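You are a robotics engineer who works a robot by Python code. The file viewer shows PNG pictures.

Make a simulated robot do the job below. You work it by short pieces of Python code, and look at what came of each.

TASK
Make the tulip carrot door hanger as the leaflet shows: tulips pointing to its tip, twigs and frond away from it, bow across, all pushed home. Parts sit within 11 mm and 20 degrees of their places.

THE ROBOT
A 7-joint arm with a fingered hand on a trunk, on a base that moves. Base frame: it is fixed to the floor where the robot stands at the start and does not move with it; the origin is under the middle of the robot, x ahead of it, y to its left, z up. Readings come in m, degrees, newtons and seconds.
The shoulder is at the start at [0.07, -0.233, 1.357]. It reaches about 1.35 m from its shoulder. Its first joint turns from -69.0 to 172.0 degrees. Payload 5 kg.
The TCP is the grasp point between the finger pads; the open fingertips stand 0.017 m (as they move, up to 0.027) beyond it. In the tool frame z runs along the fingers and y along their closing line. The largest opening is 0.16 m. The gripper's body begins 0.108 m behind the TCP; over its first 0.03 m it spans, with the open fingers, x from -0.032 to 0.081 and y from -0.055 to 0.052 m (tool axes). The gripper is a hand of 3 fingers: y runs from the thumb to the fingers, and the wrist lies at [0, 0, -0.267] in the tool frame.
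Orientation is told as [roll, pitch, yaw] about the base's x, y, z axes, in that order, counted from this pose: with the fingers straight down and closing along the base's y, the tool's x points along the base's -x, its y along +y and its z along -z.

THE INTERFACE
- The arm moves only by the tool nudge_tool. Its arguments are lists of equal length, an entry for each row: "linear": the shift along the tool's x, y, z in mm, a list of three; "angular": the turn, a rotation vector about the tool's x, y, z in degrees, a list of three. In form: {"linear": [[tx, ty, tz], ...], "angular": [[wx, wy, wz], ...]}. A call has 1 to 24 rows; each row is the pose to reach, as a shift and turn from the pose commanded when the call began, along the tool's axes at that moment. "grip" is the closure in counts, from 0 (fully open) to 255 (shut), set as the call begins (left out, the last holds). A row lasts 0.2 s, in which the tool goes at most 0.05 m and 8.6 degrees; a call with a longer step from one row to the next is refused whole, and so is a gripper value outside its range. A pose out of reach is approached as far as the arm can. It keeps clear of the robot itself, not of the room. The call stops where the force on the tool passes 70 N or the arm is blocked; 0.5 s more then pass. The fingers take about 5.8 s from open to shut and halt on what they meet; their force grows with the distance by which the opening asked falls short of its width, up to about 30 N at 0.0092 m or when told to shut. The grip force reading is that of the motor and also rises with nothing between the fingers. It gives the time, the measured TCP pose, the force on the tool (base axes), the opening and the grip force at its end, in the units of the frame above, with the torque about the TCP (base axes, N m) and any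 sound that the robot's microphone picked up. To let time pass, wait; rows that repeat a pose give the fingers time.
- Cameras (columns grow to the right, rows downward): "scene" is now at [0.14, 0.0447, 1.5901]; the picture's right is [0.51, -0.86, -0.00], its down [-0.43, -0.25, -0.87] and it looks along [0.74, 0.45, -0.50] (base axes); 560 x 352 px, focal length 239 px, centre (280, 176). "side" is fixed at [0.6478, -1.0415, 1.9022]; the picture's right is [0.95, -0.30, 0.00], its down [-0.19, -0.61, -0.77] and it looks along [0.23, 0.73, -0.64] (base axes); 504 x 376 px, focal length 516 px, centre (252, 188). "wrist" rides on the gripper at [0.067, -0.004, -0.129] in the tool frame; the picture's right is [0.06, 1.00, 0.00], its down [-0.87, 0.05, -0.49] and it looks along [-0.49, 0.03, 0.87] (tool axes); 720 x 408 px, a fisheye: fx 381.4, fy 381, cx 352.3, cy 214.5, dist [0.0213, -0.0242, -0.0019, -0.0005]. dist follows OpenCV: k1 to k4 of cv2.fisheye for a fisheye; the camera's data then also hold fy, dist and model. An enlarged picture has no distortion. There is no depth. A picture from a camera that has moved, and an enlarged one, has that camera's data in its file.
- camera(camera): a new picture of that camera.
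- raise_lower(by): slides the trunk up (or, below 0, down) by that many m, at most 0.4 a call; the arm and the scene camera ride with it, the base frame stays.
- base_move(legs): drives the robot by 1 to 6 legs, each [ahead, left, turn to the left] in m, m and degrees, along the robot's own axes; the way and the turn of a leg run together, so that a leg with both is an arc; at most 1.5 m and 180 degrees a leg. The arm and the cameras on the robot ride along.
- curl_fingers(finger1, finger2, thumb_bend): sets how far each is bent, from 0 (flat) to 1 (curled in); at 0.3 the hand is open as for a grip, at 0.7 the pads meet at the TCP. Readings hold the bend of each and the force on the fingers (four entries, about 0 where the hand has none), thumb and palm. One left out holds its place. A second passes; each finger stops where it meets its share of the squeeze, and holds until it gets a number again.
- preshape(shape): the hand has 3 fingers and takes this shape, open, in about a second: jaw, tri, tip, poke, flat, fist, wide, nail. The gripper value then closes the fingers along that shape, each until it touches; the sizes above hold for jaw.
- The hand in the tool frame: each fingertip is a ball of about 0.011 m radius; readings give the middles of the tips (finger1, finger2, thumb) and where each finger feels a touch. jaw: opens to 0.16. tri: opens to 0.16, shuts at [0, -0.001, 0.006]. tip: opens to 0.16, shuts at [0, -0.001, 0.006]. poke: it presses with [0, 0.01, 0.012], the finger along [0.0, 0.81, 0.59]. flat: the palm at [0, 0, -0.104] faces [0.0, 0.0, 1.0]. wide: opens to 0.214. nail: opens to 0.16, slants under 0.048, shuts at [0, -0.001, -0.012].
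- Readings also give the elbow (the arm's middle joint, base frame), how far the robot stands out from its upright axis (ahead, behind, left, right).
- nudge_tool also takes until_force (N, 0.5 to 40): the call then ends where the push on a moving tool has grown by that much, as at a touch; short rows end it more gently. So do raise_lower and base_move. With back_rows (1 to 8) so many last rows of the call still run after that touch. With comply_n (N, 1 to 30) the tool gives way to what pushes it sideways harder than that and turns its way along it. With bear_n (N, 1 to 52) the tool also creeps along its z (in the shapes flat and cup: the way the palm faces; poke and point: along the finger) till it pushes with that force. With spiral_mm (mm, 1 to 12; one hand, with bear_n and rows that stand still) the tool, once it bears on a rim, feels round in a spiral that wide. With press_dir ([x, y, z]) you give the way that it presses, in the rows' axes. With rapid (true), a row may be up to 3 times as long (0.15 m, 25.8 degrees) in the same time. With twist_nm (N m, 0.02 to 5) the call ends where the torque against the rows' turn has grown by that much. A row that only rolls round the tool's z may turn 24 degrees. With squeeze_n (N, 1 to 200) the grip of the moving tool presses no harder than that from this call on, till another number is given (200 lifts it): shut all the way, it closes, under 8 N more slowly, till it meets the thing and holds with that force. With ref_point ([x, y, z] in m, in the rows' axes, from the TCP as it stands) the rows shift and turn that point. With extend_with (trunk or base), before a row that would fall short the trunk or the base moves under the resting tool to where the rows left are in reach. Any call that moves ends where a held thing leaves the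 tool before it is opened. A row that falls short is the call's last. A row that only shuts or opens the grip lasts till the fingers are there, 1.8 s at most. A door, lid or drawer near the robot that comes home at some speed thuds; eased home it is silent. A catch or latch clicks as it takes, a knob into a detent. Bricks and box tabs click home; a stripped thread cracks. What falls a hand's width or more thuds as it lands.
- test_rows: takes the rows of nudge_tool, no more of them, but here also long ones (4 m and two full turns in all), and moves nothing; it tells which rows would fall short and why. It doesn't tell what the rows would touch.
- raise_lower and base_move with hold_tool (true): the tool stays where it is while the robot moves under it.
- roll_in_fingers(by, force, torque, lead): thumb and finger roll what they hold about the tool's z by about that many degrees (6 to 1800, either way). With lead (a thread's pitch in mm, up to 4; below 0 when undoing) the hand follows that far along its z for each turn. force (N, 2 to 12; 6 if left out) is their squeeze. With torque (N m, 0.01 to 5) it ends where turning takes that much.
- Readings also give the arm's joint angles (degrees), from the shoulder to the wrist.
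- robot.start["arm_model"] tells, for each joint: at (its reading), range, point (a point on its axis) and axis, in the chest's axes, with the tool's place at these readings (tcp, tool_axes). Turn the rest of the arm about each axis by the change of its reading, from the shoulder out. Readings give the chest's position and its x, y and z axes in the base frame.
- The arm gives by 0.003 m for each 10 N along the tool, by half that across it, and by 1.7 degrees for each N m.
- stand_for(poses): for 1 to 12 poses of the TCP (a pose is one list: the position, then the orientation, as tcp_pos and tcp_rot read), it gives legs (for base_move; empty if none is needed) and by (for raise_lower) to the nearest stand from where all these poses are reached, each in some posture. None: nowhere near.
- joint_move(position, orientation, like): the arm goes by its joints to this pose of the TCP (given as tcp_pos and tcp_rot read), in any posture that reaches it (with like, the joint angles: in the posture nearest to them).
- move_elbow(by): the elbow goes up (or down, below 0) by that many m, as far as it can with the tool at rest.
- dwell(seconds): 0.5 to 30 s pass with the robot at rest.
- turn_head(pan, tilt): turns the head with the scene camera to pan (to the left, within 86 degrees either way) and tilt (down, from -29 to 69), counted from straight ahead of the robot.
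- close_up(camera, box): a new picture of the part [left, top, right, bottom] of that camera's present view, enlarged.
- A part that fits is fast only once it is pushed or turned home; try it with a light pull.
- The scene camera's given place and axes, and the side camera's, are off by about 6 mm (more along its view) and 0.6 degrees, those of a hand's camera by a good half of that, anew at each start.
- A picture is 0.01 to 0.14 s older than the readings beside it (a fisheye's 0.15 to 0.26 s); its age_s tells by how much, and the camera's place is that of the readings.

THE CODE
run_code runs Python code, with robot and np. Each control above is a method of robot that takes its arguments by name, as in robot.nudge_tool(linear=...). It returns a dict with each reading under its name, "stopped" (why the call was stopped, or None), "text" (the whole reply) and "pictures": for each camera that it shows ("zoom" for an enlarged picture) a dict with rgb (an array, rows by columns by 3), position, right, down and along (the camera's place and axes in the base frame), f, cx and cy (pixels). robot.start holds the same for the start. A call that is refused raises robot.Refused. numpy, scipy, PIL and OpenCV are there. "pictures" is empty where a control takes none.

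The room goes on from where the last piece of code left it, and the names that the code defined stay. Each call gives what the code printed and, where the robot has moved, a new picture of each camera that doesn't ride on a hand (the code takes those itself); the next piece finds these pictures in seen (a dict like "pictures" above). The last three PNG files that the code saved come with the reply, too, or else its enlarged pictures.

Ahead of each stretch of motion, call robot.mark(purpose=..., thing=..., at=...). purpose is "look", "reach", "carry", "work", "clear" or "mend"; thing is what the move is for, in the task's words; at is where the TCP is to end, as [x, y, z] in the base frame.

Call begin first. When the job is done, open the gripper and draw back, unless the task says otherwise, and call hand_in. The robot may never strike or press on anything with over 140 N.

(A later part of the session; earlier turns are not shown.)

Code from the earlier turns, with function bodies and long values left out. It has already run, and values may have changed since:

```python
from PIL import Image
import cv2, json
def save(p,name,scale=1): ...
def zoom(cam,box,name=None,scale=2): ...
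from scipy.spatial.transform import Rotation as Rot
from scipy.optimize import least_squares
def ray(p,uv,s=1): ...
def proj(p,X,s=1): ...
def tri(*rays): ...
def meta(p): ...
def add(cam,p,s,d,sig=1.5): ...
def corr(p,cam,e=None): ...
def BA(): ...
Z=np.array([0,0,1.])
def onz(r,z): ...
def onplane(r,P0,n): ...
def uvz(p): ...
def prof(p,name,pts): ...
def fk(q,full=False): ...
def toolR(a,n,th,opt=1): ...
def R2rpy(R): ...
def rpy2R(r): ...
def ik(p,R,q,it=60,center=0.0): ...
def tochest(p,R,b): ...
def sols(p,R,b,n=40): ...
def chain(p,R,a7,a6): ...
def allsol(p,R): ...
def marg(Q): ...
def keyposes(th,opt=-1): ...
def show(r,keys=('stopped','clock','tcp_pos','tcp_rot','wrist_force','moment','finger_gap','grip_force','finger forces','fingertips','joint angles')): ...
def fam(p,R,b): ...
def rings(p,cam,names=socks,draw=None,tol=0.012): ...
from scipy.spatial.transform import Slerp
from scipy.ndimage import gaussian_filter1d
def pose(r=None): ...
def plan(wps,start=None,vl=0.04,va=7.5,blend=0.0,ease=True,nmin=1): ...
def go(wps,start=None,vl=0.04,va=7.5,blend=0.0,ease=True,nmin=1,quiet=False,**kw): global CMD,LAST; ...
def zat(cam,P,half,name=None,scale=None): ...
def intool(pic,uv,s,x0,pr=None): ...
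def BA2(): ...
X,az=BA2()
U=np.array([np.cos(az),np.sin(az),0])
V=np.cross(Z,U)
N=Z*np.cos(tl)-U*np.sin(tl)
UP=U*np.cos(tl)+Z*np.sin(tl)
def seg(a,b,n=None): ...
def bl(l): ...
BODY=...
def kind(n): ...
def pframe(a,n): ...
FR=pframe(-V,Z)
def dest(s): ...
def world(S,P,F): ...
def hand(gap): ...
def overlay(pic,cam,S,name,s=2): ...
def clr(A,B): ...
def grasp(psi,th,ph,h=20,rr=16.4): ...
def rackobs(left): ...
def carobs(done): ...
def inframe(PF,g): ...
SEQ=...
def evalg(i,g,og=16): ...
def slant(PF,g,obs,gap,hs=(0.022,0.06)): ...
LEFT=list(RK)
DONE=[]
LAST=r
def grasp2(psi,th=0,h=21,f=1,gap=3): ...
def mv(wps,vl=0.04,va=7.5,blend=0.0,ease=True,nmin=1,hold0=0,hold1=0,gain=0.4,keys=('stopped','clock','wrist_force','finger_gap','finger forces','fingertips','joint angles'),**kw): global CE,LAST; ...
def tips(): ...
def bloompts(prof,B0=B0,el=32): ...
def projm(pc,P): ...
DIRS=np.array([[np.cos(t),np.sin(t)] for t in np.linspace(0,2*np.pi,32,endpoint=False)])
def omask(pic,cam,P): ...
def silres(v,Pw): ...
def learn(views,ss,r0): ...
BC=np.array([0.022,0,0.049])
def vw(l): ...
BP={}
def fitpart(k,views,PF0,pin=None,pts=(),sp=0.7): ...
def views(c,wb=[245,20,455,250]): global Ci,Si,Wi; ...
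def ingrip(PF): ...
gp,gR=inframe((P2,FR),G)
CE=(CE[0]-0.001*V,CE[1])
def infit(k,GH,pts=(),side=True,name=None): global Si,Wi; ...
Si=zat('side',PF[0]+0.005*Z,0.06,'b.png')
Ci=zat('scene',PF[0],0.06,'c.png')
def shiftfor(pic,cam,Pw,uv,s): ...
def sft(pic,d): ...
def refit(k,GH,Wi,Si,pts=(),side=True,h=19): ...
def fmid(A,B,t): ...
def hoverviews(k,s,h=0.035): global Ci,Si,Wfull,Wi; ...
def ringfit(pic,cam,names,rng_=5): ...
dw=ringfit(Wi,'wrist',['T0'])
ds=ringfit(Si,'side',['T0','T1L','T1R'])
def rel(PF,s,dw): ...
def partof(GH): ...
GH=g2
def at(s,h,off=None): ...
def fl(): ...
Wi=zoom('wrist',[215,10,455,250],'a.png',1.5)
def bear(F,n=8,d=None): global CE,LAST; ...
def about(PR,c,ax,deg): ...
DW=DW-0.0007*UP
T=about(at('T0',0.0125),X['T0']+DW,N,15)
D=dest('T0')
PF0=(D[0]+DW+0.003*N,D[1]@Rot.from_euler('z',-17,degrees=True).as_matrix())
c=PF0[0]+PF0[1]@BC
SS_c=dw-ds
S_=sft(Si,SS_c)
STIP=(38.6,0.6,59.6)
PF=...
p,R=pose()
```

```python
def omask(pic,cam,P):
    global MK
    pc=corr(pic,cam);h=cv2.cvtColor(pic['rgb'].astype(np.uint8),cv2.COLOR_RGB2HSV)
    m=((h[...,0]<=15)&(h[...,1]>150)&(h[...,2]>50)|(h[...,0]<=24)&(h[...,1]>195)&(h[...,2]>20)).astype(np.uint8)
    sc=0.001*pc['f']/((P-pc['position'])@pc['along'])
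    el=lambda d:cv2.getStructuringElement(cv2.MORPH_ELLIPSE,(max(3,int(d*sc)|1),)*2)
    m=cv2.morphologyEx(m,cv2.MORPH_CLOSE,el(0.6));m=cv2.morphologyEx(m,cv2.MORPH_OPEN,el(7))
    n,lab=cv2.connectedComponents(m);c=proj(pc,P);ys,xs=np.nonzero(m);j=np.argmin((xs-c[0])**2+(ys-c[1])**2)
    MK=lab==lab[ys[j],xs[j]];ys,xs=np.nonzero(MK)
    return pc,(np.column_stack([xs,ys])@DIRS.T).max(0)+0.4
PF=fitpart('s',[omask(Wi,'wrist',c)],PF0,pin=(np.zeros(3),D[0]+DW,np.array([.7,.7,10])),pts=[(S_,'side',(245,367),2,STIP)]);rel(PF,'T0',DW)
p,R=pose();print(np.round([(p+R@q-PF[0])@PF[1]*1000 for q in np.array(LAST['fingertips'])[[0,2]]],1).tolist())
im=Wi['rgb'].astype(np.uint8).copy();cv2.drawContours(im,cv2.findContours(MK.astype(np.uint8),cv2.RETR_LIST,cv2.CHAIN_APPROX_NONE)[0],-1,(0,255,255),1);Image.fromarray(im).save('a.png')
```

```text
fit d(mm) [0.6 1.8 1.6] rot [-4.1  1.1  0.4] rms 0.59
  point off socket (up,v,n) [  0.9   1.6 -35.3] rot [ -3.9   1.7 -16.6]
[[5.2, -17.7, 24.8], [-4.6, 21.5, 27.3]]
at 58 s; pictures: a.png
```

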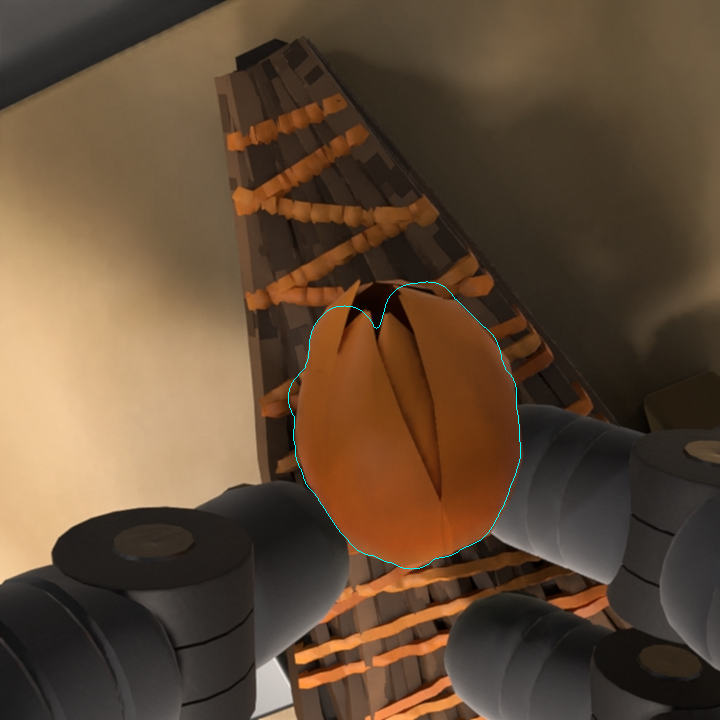

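```python
robot.mark(purpose='work',thing='small tulip',at=(CE[0]-0.007*N).tolist())
r=mv([(CE[0]-0.001*N,CE[1])],hold1=3,grip=254);fl()
PF0=(D[0]+DW+0.0045*N,D[1]);Wi=zoom('wrist',[215,10,455,250])
GH,PF=refit('s',ingrip(PF0),Wi,None,side=False,h=25);rel(PF,'T0',DW)
r=mv([(CE[0]-0.013*N,CE[1])],vl=0.002,until_force=15);fl();rel(partof(GH),'T0',DW)
hoverviews('s','T0',0.02)
g2,PF=refit('s',GH,Wi,None,side=False,h=25);rel(PF,'T0',DW)
```

```text
stopped=None; clock=59.1; wrist_force=[-0.5, 1.6, -0.6]; finger_gap=0.0025; finger forces=[18.2, 0.1, 0.0, 0.1, 23.2, 0.0]; fingertips=[[0.0151, 0.0139, 0.0062], [-0.0157, 0.0012, 0.0017], [-0.0001, -0.009, 0.0024]]; joint angles=[85.6, 13.2, -110.9, 103.6, -68.0, -30.1, 118.5]
  rows 4 err mm(uvz) [-0.7 -0.8 -0.3] deg [-0.   0.1  0.1]
  > mean force: [-0.32, 0.43, -0.04]
  > touch: [[0.0121, 0.0083, 0.006], -, [0.0024, -0.0016, 0.0032]]
  force up,v,n [ 0.   1.7 -0.7] mean [-0.1  0.5 -0. ] moment [0.02, 0.01, -0.01]
  fit d(mm) [2.1 1.  0.9] rot [ 4.3 -4.6 -6.3] rms 0.65
  tips in part [[3.5, -13.3, 24.5], [-3.3, 13.6, 25.3]]
  hand in part (psi,th,ph) [19.1 -1.7 -8.5]
  point off socket (up,v,n) [ -6.4  -4.5 -34.3] rot [ 4.3 -4.6 -6.3]
stopped=stopped in row 7: the force on the tool changed by as much as was asked; the commanded pose now lies on the row's line, as far along as the tool got; clock=61.0; wrist_force=[-0.9, -0.8, 3.8]; finger_gap=0.0024; finger forces=[19.2, 0.0, 0.0, 0.0, 26.7, 0.1]; fingertips=[[0.0151, 0.0139, 0.0062], [-0.0151, -0.0001, 0.0019], [-0.0001, -0.009, 0.0024]]; joint angles=[85.2, 13.4, -110.7, 103.2, -67.7, -30.2, 117.8]
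  rows 8 err mm(uvz) [-3.9  0.8 10.1] deg [-0.1  0.1  0.1]
  > touch: [[0.0111, 0.0078, 0.0056], -, [0.0018, -0.0023, 0.0032]]
  > heard: snap
  > stopped in row 7: the force on the tool changed by as much as was asked; the commanded pose now lies on the row's line, as far along as the tool got
  force up,v,n [ 0.2 -0.3  4. ] mean [ 0.2 -0.3  4. ] moment [0.04, 0.1, 0.06]
  point off socket (up,v,n) [ -6.1  -3.1 -36.4] rot [ 4.1 -4.6 -6.3]
  fit d(mm) [ 0.2 -0.2  0.4] rot [-6.6 -0.3  0.4] rms 0.63
  tips in part [[3.2, -13.4, 22.5], [-3.4, 13.3, 26.4]]
  hand in part (psi,th,ph) [19.3 -4.2 -2.4]
  point off socket (up,v,n) [ -5.9   2.9 -36. ] rot [-2.5 -4.6 -6.2]
at 61 s; pictures: scene, side, a.png, b.png, c.png
```

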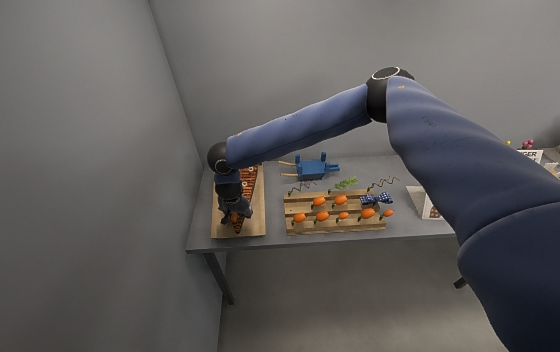

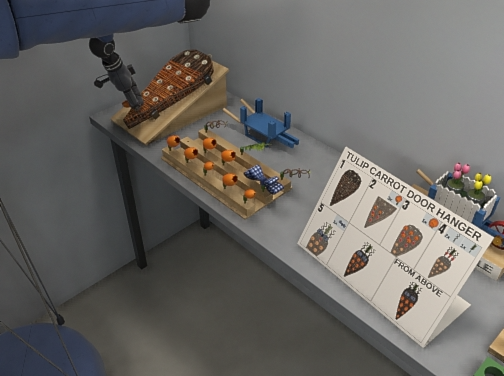

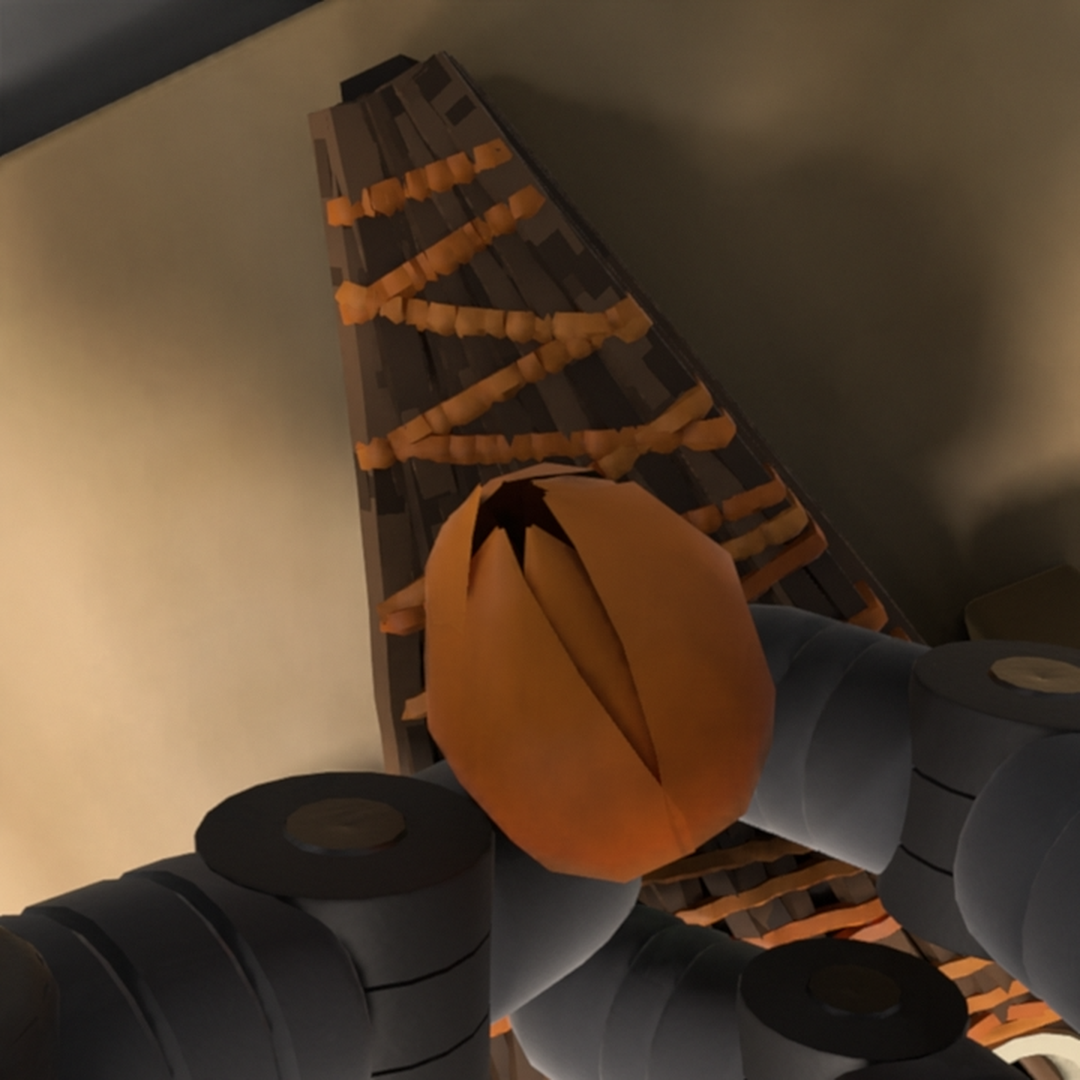

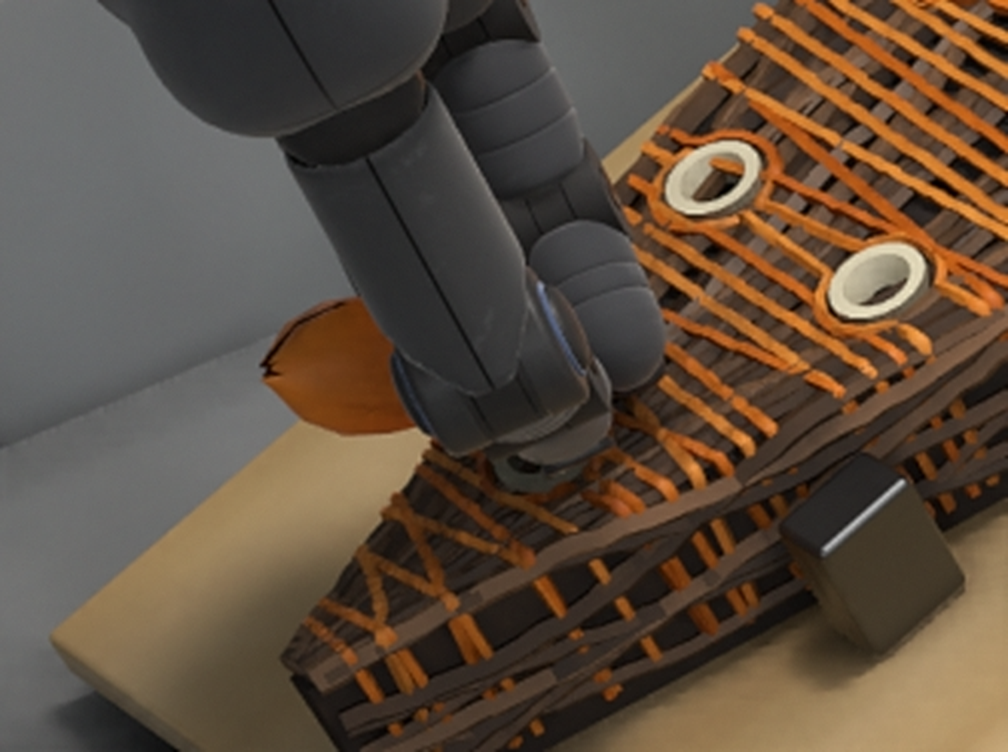

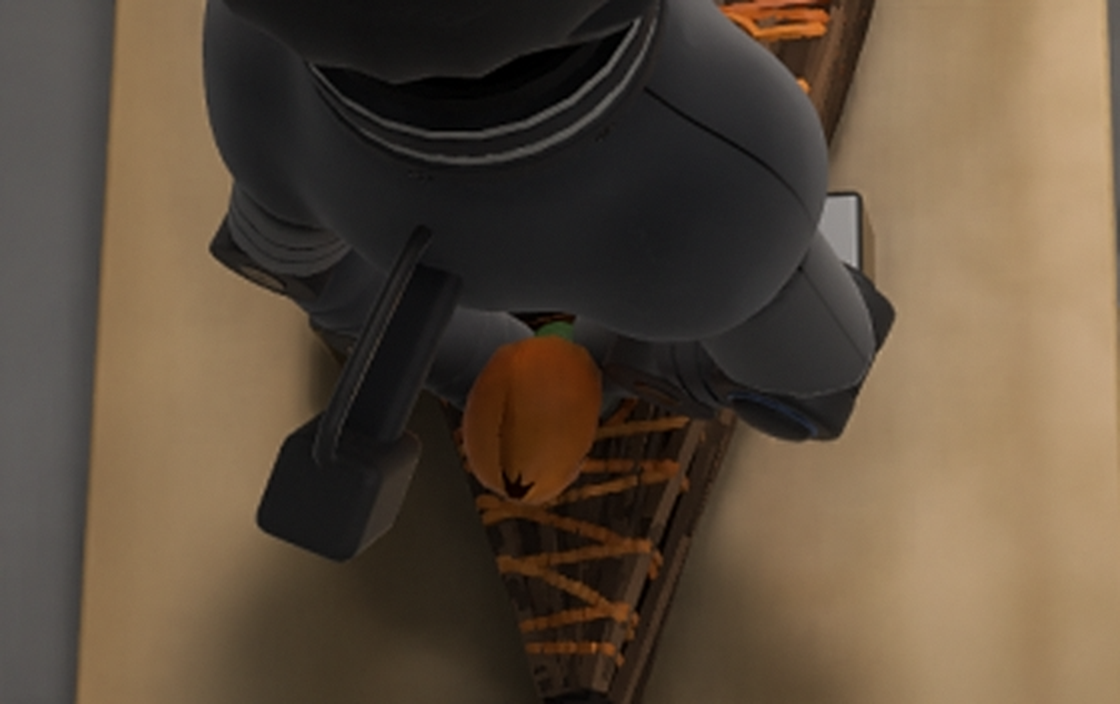

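```python
z0=pose()[0]@N
r=mv([(CE[0]+0.0035*N,CE[1])],vl=0.0015,until_force=10);fl();print('rose',(pose()[0]@N-z0)*1000)
```

```text
stopped=None; clock=62.7; wrist_force=[1.7, 0.4, 1.1]; finger_gap=0.0021; finger forces=[17.7, 0.0, 0.0, 0.0, 24.3, 0.0]; fingertips=[[0.0148, 0.0141, 0.0072], [-0.0151, -0.0001, 0.0019], [-0.0001, -0.009, 0.0024]]; joint angles=[85.3, 13.3, -110.7, 103.4, -68.0, -30.4, 118.1]
  rows 4 err mm(uvz) [ 1.6 -0.4 -3.3] deg [ 0.1 -0.2 -0. ]
  > touch: [[0.0106, 0.0076, 0.0062], -, [0.0017, -0.0021, 0.0023]]
  force up,v,n [ 2.  -0.4  0.5] mean [ 2.  -0.4  0.5] moment [0.05, 0.0, 0.04]
rose -0.12301891064014914
at 63 s; pictures: scene, side
```

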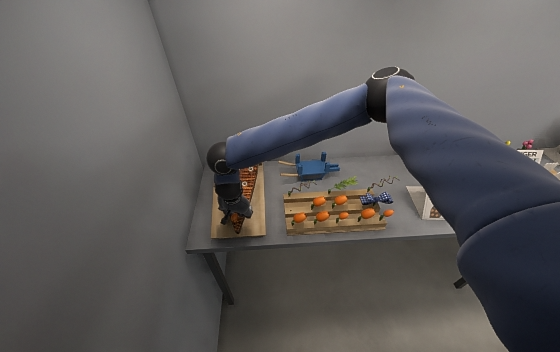

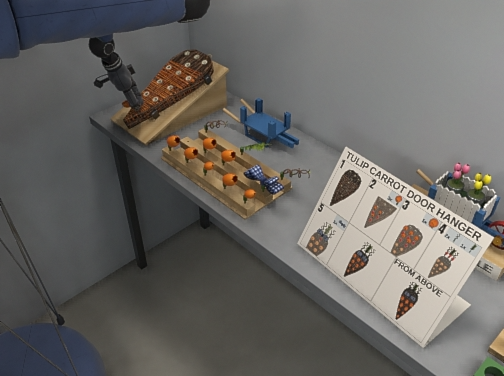

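```python
r=mv([(CE[0]+0.003*N,CE[1])],vl=0.001,until_force=3,ease=False);fl();print('rose',(pose()[0]@N-z0)*1000)
Wi=zoom('wrist',[215,10,455,250],'a.png',1.5)
```

```text
stopped=None; clock=63.7; wrist_force=[-1.4, 1.0, -0.8]; finger_gap=0.0018; finger forces=[19.1, 0.0, 0.0, 0.0, 24.1, 0.1]; fingertips=[[0.0148, 0.0141, 0.0072], [-0.0151, -0.0001, 0.0019], [-0.0001, -0.009, 0.0024]]; joint angles=[85.5, 13.4, -110.5, 103.8, -68.3, -30.2, 118.5]
  rows 3 err mm(uvz) [ 0.8 -1.5  2. ] deg [-0.  -0.   0.1]
  > touch: [[0.0102, 0.0086, 0.0062], -, [0.0012, -0.0019, 0.0026]]
  > heard: pop
  force up,v,n [-1.   1.5 -0.5] mean [-1.   1.5 -0.5] moment [0.03, 0.08, -0.01]
rose 6.662605799882315
at 64 s; pictures: scene, side, a.png
```

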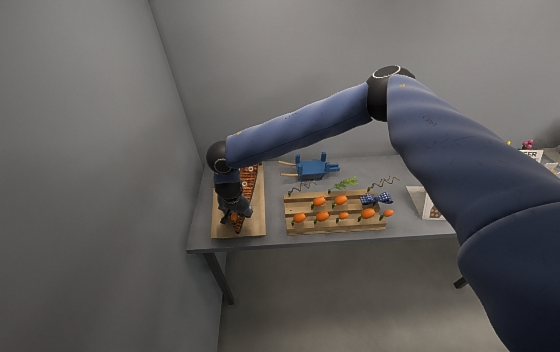

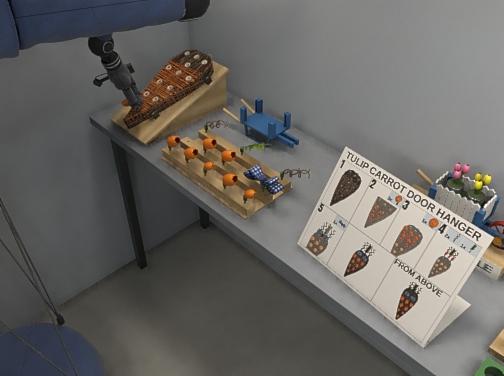

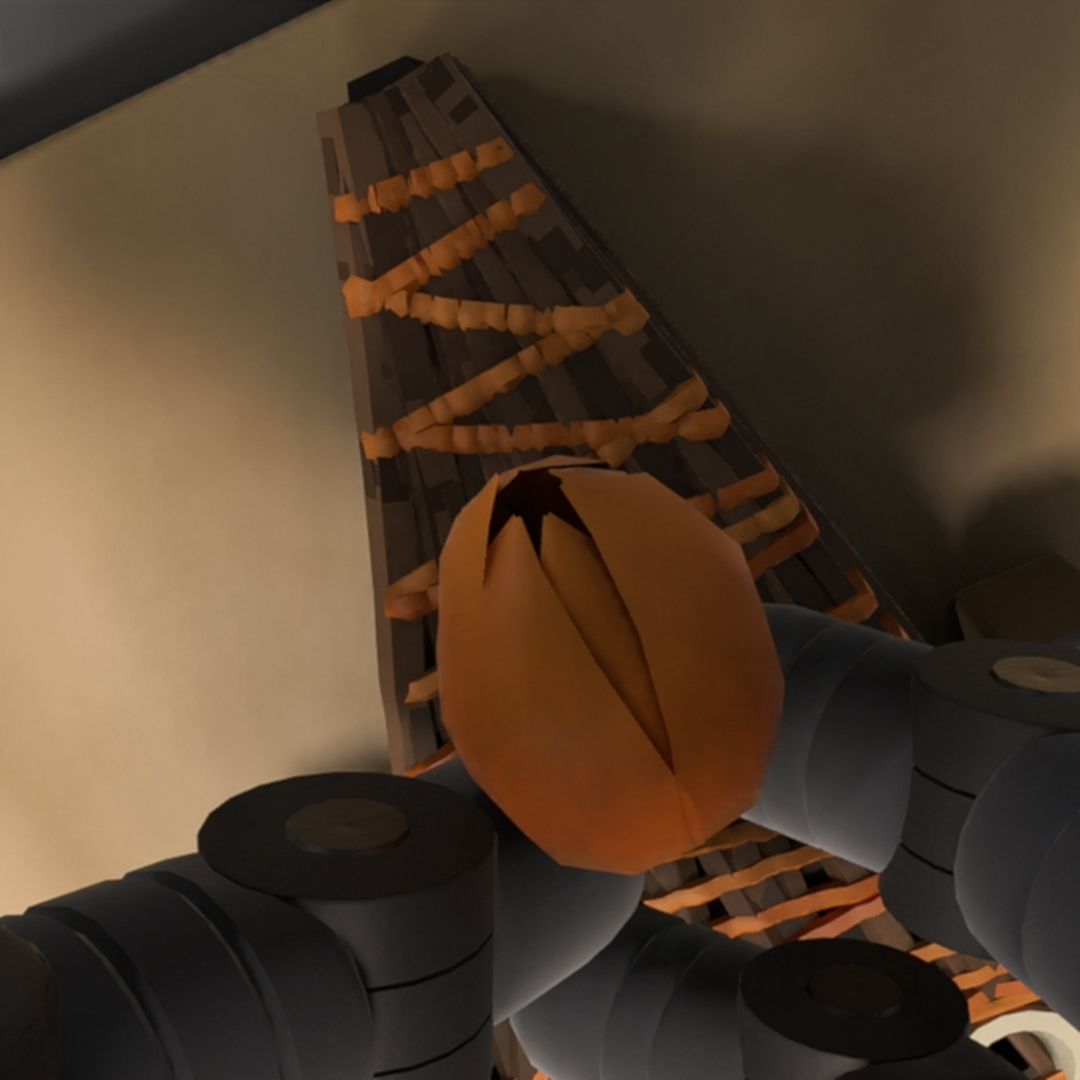

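```python
T=about(CE,X['T0']+DW,N,8)
r=mv([(T[0]+0.001*N,T[1]),(T[0]-0.017*N,T[1])],vl=0.002,va=4,until_force=22);fl();print('rose',(pose()[0]@N-z0)*1000)
hoverviews('s','T0',0.02)
```

```text
stopped=stopped in row 12: the force on the tool changed by as much as was asked; the commanded pose now lies on the row's line, as far along as the tool got; clock=66.7; wrist_force=[-3.3, -2.0, 5.3]; finger_gap=0.0028; finger forces=[20.9, 0.1, 0.0, 0.0, 28.4, 0.0]; fingertips=[[0.0143, 0.0136, 0.0059], [-0.0151, -0.0001, 0.0019], [0.0001, -0.0078, 0.0037]]; joint angles=[86.0, 13.3, -111.4, 102.9, -66.7, -28.7, 109.3]
  rows 12 err mm(uvz) [-2.2 -0.5  9.1] deg [-0.2  0.5 -0.3]
  > touch: [[0.0102, 0.0088, 0.0055], -, [0.0019, -0.002, 0.0035]]
  > heard: snap
  > stopped in row 12: the force on the tool changed by as much as was asked; the commanded pose now lies on the row's line, as far along as the tool got
  force up,v,n [-1.8 -0.3  6.3] mean [-1.8 -0.3  6.3] moment [0.08, 0.1, 0.03]
rose -1.9959513929216355
at 67 s; pictures: scene, side, a.png, b.png, c.png
```

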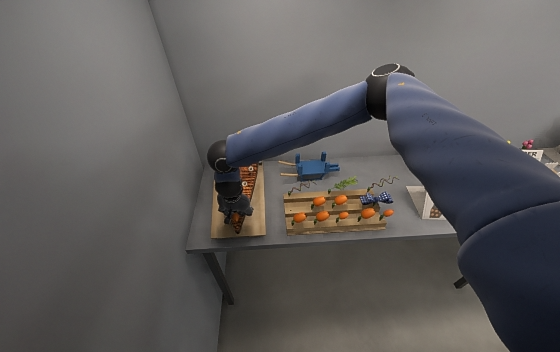

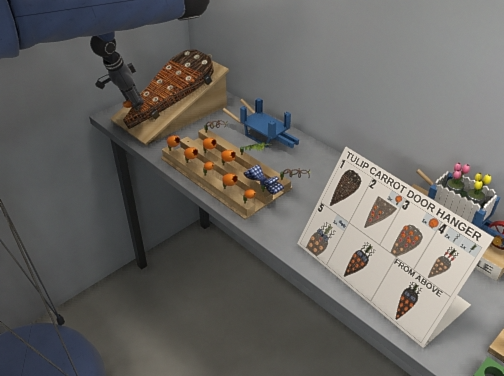

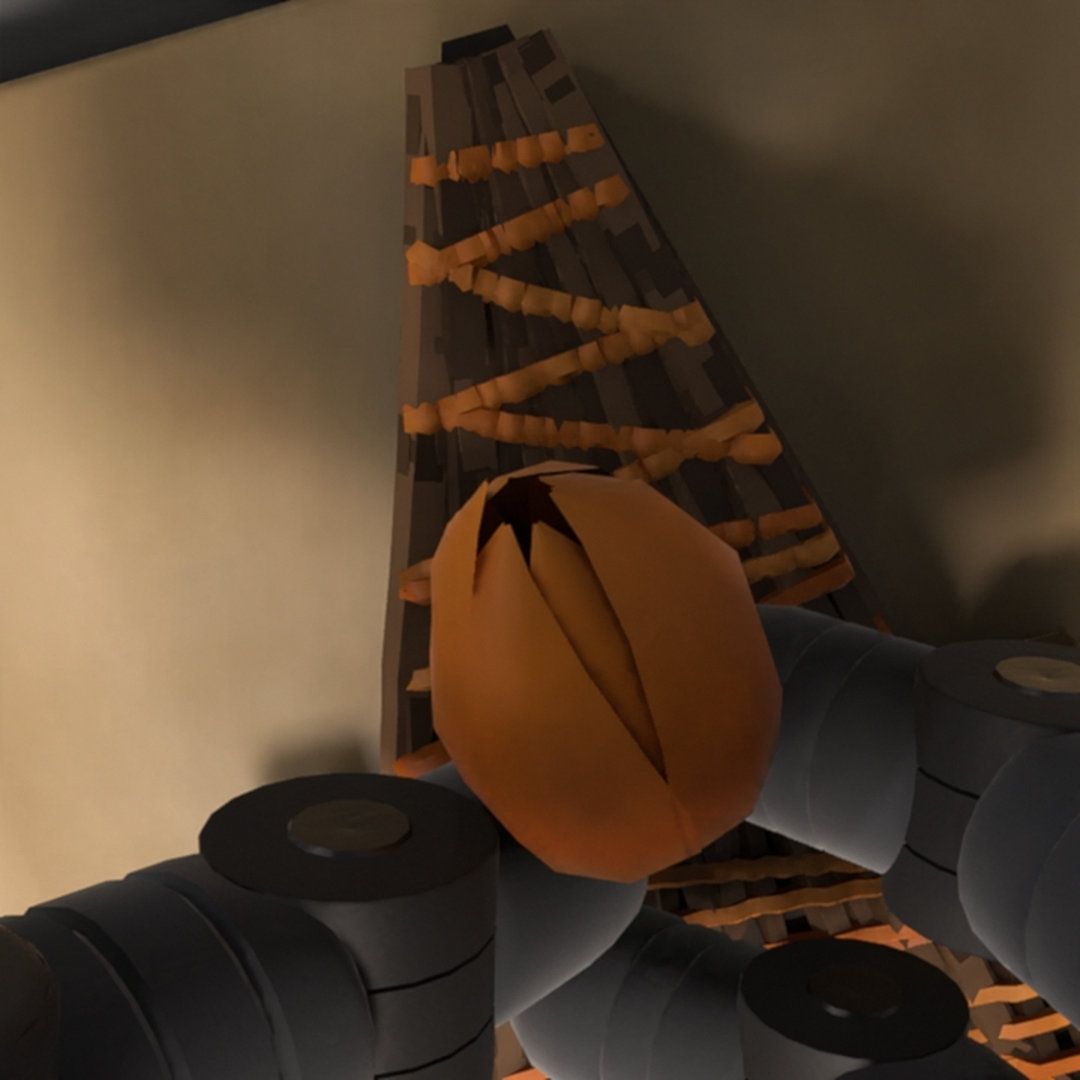

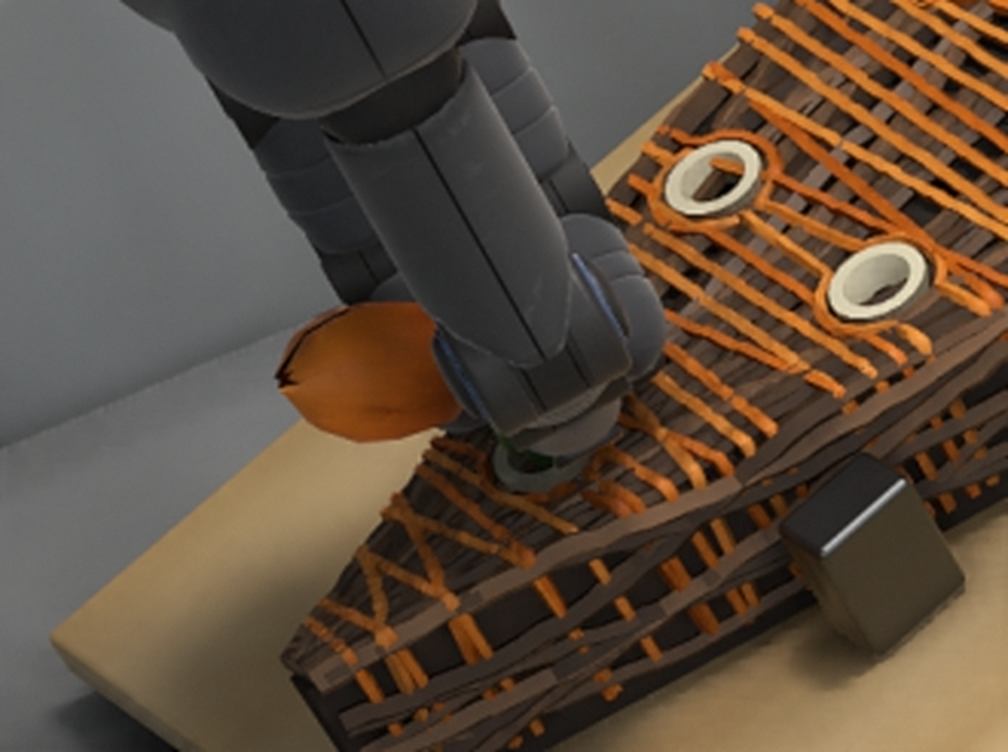

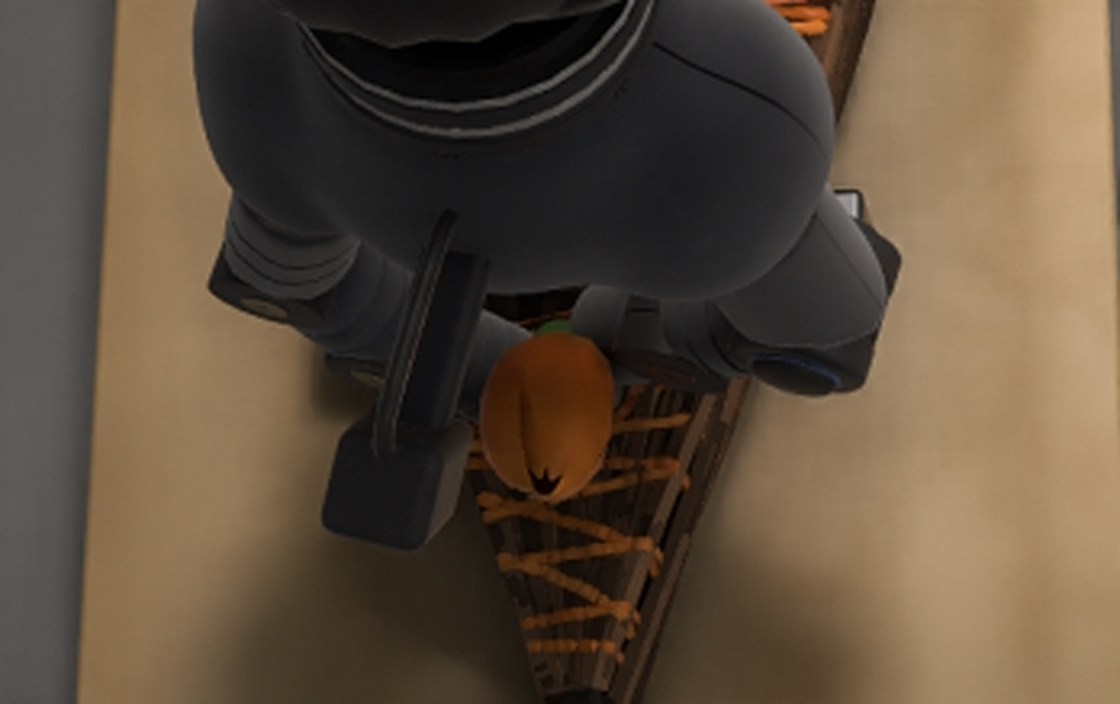

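```python
def dest(s):
    a=UP if s in('TwL','Fr','TwR') else -V if s=='Bw' else -UP
    return X[s]-0.008*N,pframe(a,N)
def grasp3(psi,th=0,ph=-3,h=24):
    R=Rot.from_euler('ZYX',[-psi,-th,ph],degrees=True).as_matrix()@np.diag([1.,-1,-1])
    return (np.array([0,0,h])-R@np.array([7.3,2.2,4.7]))/1000,R,1
LEFT.remove('s1');DONE.append(('s1','T0'))
D=dest('T0');PFd=(D[0]+DW,D[1]);g=ingrip(PFd)
o=slant(PFd,g,carobs(DONE)+np.append(DW*1000,0),20)
p,R=CE
robot.mark(purpose='clear',thing='small tulip',at=(p+o[1]).tolist())
r=mv([(p+o[0],R),(p+o[1],R)],hold0=3,vl=0.02,blend=0.4,grip=223)
hoverviews('s','T0',0.02)
for i in (1,2):
  for th,ph in ((0,-3),(0,2),(8,0)): print(SEQ[i],th,ph,' '.join(f"{ps}:{np.round(evalg(i,grasp3(ps,th,ph),20)).astype(int).tolist()}" for ps in (0,5,10,15,20,25,30,40)))
```

```text
slant [[-22.0, -13.0, 22.0], [-22.0, -13.0, 60.0]] clear [2.1, 4.2, 16.8]
stopped=None; clock=71.2; wrist_force=[-0.2, -0.4, -0.2]; finger_gap=0.0196; finger forces=[0.1, 0.0, 0.1, 0.1, 0.0, 0.0]; fingertips=[[0.0151, 0.0212, 0.0069], [-0.0156, 0.0197, 0.0059], [0.0, -0.0225, 0.0051]]; joint angles=[89.9, 12.3, -108.8, 105.1, -71.2, -25.4, 113.0]
  rows 8 err mm(uvz) [ 0.5 -0.7 -3.2] deg [ 0.3 -0.6 -0. ]
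('s3', 'T1L') 0 -3 0:[-1, 5, 56] 5:[-1, 4, 53] 10:[-1, 4, 51] 15:[-1, 4, 48] 20:[-1, 1, 45] 25:[-1, -2, 41] 30:[-1, -3, 38] 40:[-1, -9, 32]
('s3', 'T1L') 0 2 0:[-1, 9, 56] 5:[-1, 9, 54] 10:[-1, 9, 51] 15:[-1, 10, 48] 20:[-1, 7, 46] 25:[-1, 5, 43] 30:[-1, 1, 40] 40:[-1, -8, 34]
('s3', 'T1L') 8 0 0:[-1, 3, 56] 5:[-1, 5, 54] 10:[-1, 6, 52] 15:[-1, 6, 49] 20:[-1, 5, 46] 25:[-1, 1, 44] 30:[-1, -3, 41] 40:[-1, -12, 35]
('s2', 'T1R') 0 -3 0:[-1, 5, -7] 5:[-1, 1, -5] 10:[-1, -2, -3] 15:[-1, -5, 0] 20:[-1, -7, 2] 25:[-1, -8, 6] 30:[-1, -8, 9] 40:[-1, -9, 14]
('s2', 'T1R') 0 2 0:[-1, 9, -10] 5:[-1, 6, -7] 10:[-1, 3, -5] 15:[-1, 1, -2] 20:[-1, -1, 2] 25:[-1, -2, 5] 30:[-1, -2, 8] 40:[-1, -8, 12]
('s2', 'T1R') 8 0 0:[-1, 12, -6] 5:[-1, 7, -4] 10:[-1, 4, -1] 15:[-1, 0, 2] 20:[-1, -3, 5] 25:[-1, -5, 8] 30:[-1, -6, 10] 40:[-1, -12, 15]
at 71 s; pictures: scene, side, a.png, b.png, c.png
```

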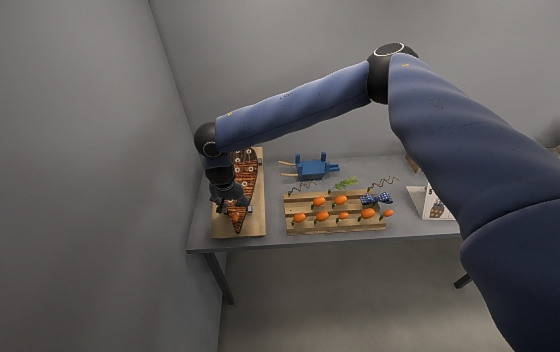

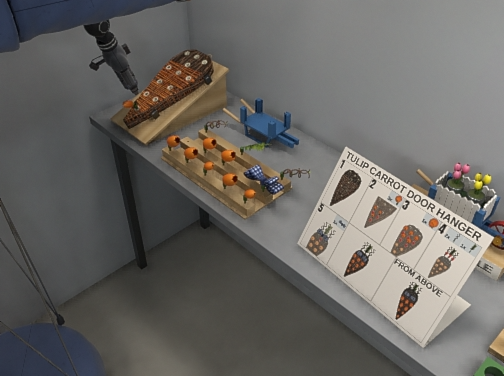

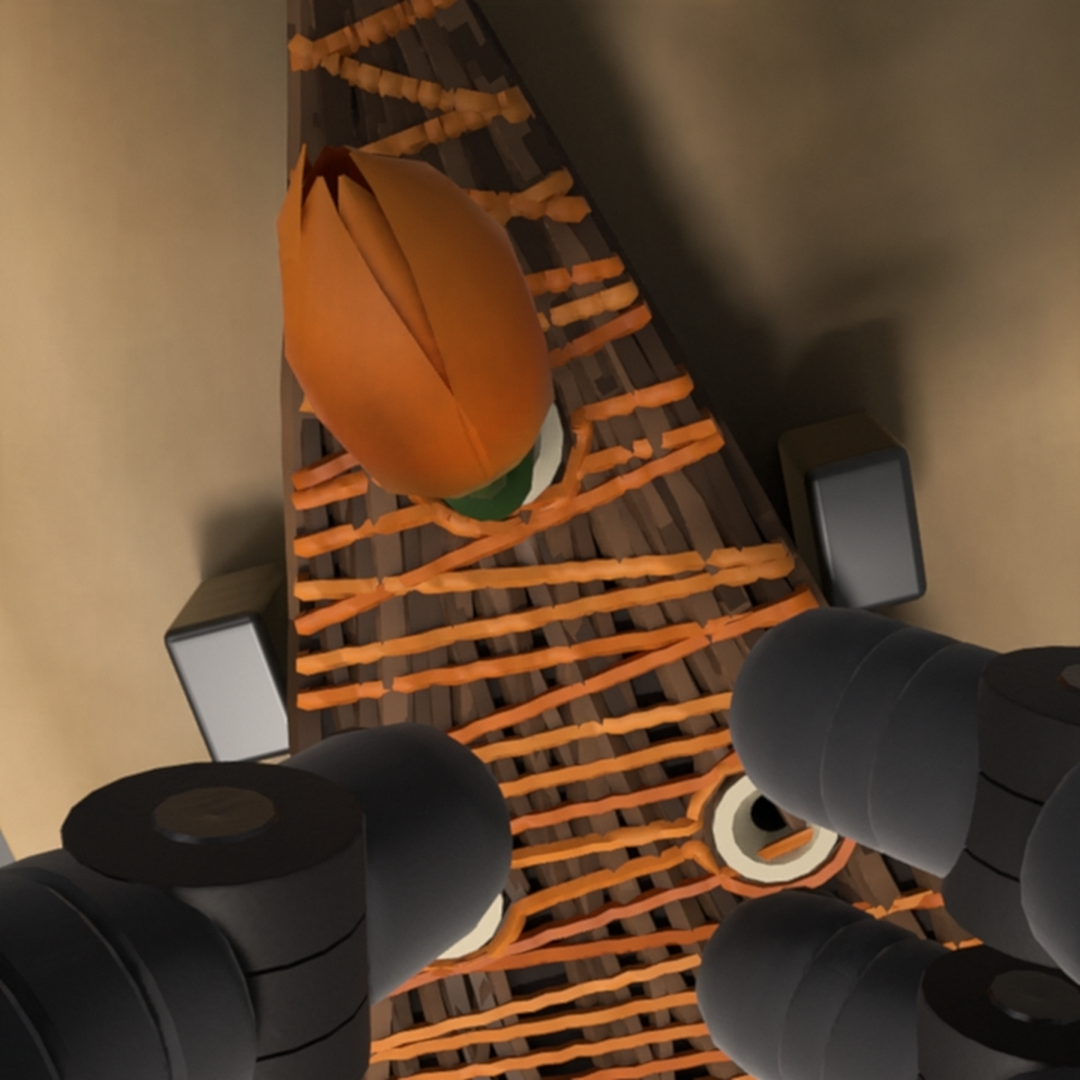

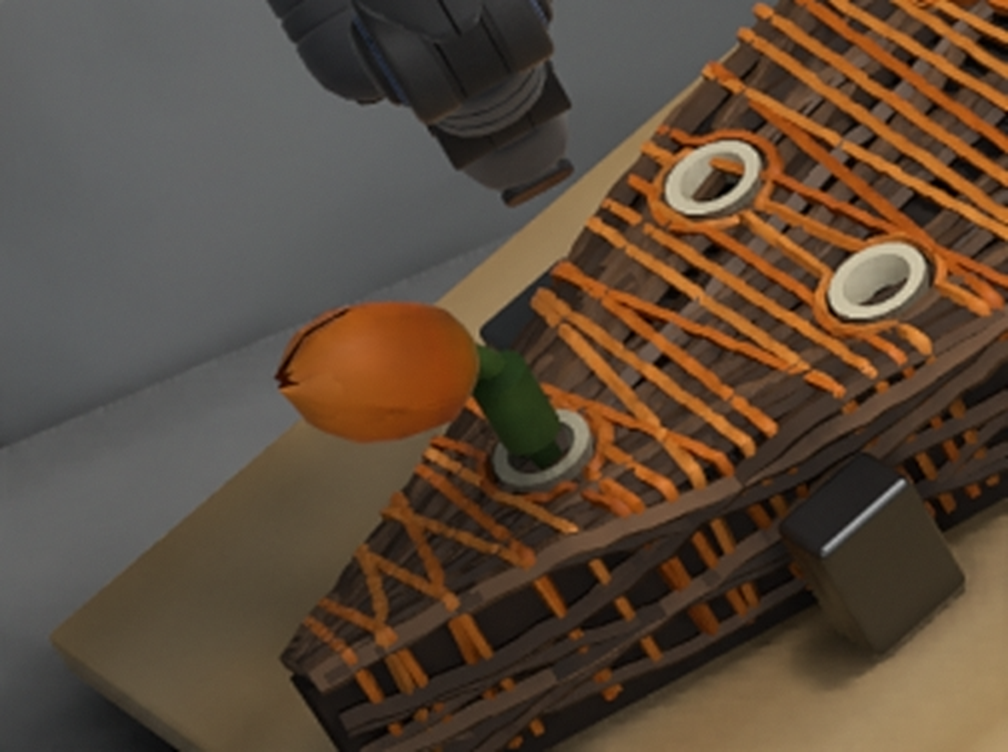

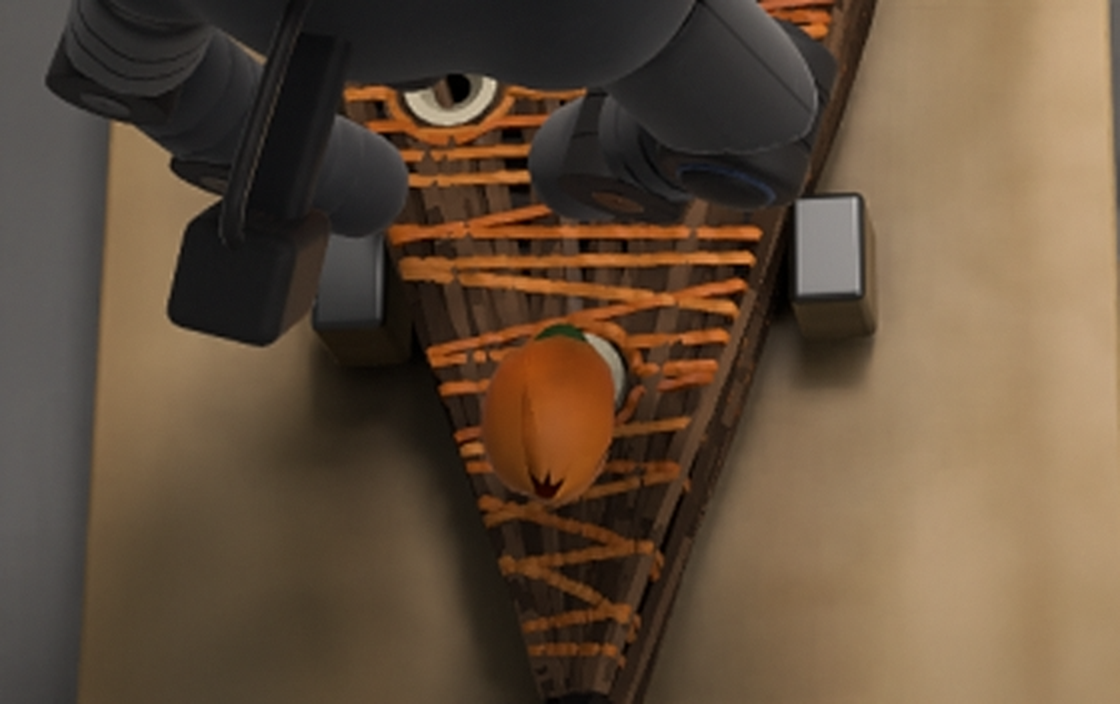

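```python
D=dest('T0');c=D[0]+D[1]@BC
PF=fitpart('s',[omask(Si,'side',c),omask(Ci,'scene',c)],D,pin=(np.zeros(3),D[0],np.array([.5,.5,10])),pts=[(Si,'side',(284,380),2,STIP),(Ci,'scene',(546,488),2,STIP)]);rel(PF,'T0',0)
ringfit(Wi,'wrist',['T1L','T1R','T0'])
def plan(wps,start=None,vl=0.04,va=7.5,blend=0.0,ease=True,nmin=1):
    p0,R0=start or pose();W=[(p0,R0)]+list(wps);vls=np.broadcast_to(vl,len(wps))
    d=[max(np.linalg.norm(b[0]-a[0])/v,np.degrees(Rot.from_matrix(a[1].T@b[1]).magnitude())/va,1e-6) for a,b,v in zip(W,W[1:],vls)]
    s=np.concatenate([[0],np.cumsum(d)]);ss=np.linspace(0,s[-1],400)
    mid=Slerp([0,1],Rot.from_matrix([W[0][1],W[-1][1]]))(0.5)
    A=np.column_stack([np.array([np.interp(ss,s,[w[0][k] for w in W]) for k in range(3)]).T,(mid.inv()*Slerp(s,Rot.from_matrix([w[1] for w in W]))(ss)).as_rotvec()])
    if blend:
        B=np.vstack([2*A[0]-A[:0:-1],A,2*A[-1]-A[-2::-1]]);A=gaussian_filter1d(B,blend/s[-1]*400,axis=0)[399:799]
    n=max(nmin,int(np.ceil(s[-1]+(1 if ease and s[-1]>1 else 0))))
    wt=np.ones(n)
    if ease and n>2: wt[0]=wt[-1]=0.5
    t=np.cumsum(wt)/wt.sum()*s[-1]
    A=np.array([np.interp(t,ss,A[:,k]) for k in range(6)]).T
    Ps=A[:,:3];Rs=(mid*Rot.from_rotvec(A[:,3:])).as_matrix()
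    global PATH;PATH=list(zip(Ps,Rs))
    return dict(linear=((Ps-p0)@R0*1000).tolist(),angular=np.degrees(Rot.from_matrix(R0.T@Rs).as_rotvec()).tolist())
CARROT=np.array([[*((X['T0']+(a*UP+b*V-12*N)/1000)*1000),12] for a in range(-60,320,10) for b in range(-70,71,10) if abs(b)<(a+75)*0.33])
def check(wps,gap,held=None,**kw):
    rows=plan(wps,CE,**kw);obs=np.vstack([rackobs(LEFT),carobs(DONE)+np.append(DW*1000,0),CARROT]);out=[]
    for p,R in PATH:
        S=world(hand(gap),p,R)
        if held:F=R@GH[1].T;S=np.vstack([S,world(np.vstack([BODY[held],seg([0,0,-27,3],[0,0,10,3])]),p-F@GH[0],F)])
        out.append(int(round(clr(S,obs))))
    t=robot.test_rows(**rows)['text'].split('\n')[0];print('  path clearance',out,t);return min(out),t.startswith('every row')
def reach(n,G,gap=20):
    global gp,gR
    gp,gR=inframe((X[n],FR),G);o=slant((X[n],FR),G,rackobs(LEFT),gap)
    p,R=CE;top=gp+o[1]+0.04*Z;a=p+0.3*(top-p);a[2]=max(p[2]+0.015,1.05)
    b=top+0.12*(p-top);b[2]=max(b[2],top[2]+0.01)
    wps=[(a,fmid(R,gR,0.35)),(b,fmid(R,gR,0.93)),(gp+o[1],gR),(gp+o[0],gR),(gp,gR)]
    kw=dict(vl=[0.045,0.045,0.035,0.022,0.011],blend=0.4)
    c,ok=check(wps,gap,**kw)
    if c<1 or not ok: print('not going');return
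    robot.mark(purpose='reach',thing=NAME[kind(n)],at=gp.tolist())
    mv(wps,hold1=0,**kw);return True
NAME={'s':'small tulip','L':'large tulip','tw':'twig','fr':'frond','bow':'bow'}
def atgrasp(n):
    global Wi,Si
    k=kind(n);Wi=zoom('wrist',[215,10,455,250] if k=='s' else [175,0,455,280],'a.png',1.5);Si=zat('side',X[n]+0.03*Z,0.07,'b.png')
    v=omask(Wi,'wrist',X[n]+FR@BC)
    s=least_squares(lambda x:silres(v,X[n]+(x[0]*U+x[1]*V)/1000+BP[k]@FR.T/1000),[0.,0],loss='soft_l1',f_scale=0.5)
    print('  part offset u,v',np.round(s.x,1),'rms',np.sqrt(np.mean(s.fun**2)));return X[n]+(s.x[0]*U+s.x[1]*V)/1000
G=grasp3(8,0,0,23.5)
if reach('s3',G): P2=atgrasp('s3');overlay(Wi,'wrist',tips()+[world(np.array([[0,0,23.5,6]]),P2,FR)],'a.png',1.5)
```

```text
fit d(mm) [-0.5 -1.5  1.5] rot [ 3.4 -0.5  9.6] rms 2.67
  point off socket (up,v,n) [  0.3  -1.6 -36.4] rot [ 3.4 -0.5  9.6]
  ring wrist ['T1L', 'T1R', 'T0'] up,v -0.75 -0.75 peak 5.8
  slant [[-9.0, -13.0, 22.0], [-9.0, -13.0, 60.0]] clear [3.5, 5.0, 7.5]
  path clearance [30, 33, 56, 83, 91, 74, 63, 54, 59, 53, 53, 63, 60, 41, 22, 12, 7, 7, 5, 6, 3] every row is in reach
stopped=None; clock=75.7; wrist_force=[-0.6, 0.1, -0.5]; finger_gap=0.0196; finger forces=[0.0, 0.0, 0.0, 0.0, 0.0, 0.0]; fingertips=[[0.0151, 0.0212, 0.0069], [-0.0156, 0.0197, 0.0059], [0.0, -0.0225, 0.0051]]; joint angles=[90.4, 61.4, -121.1, 103.0, -60.1, -7.0, -37.3]
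  rows 21 err mm(uvz) [-2.9  2.1  1.7] deg [-0.   0.3  0.2]
  part offset u,v [ 1.4 -1.9] rms 0.5170584679564534
at 76 s; pictures: scene, side, b.png, a.png
```

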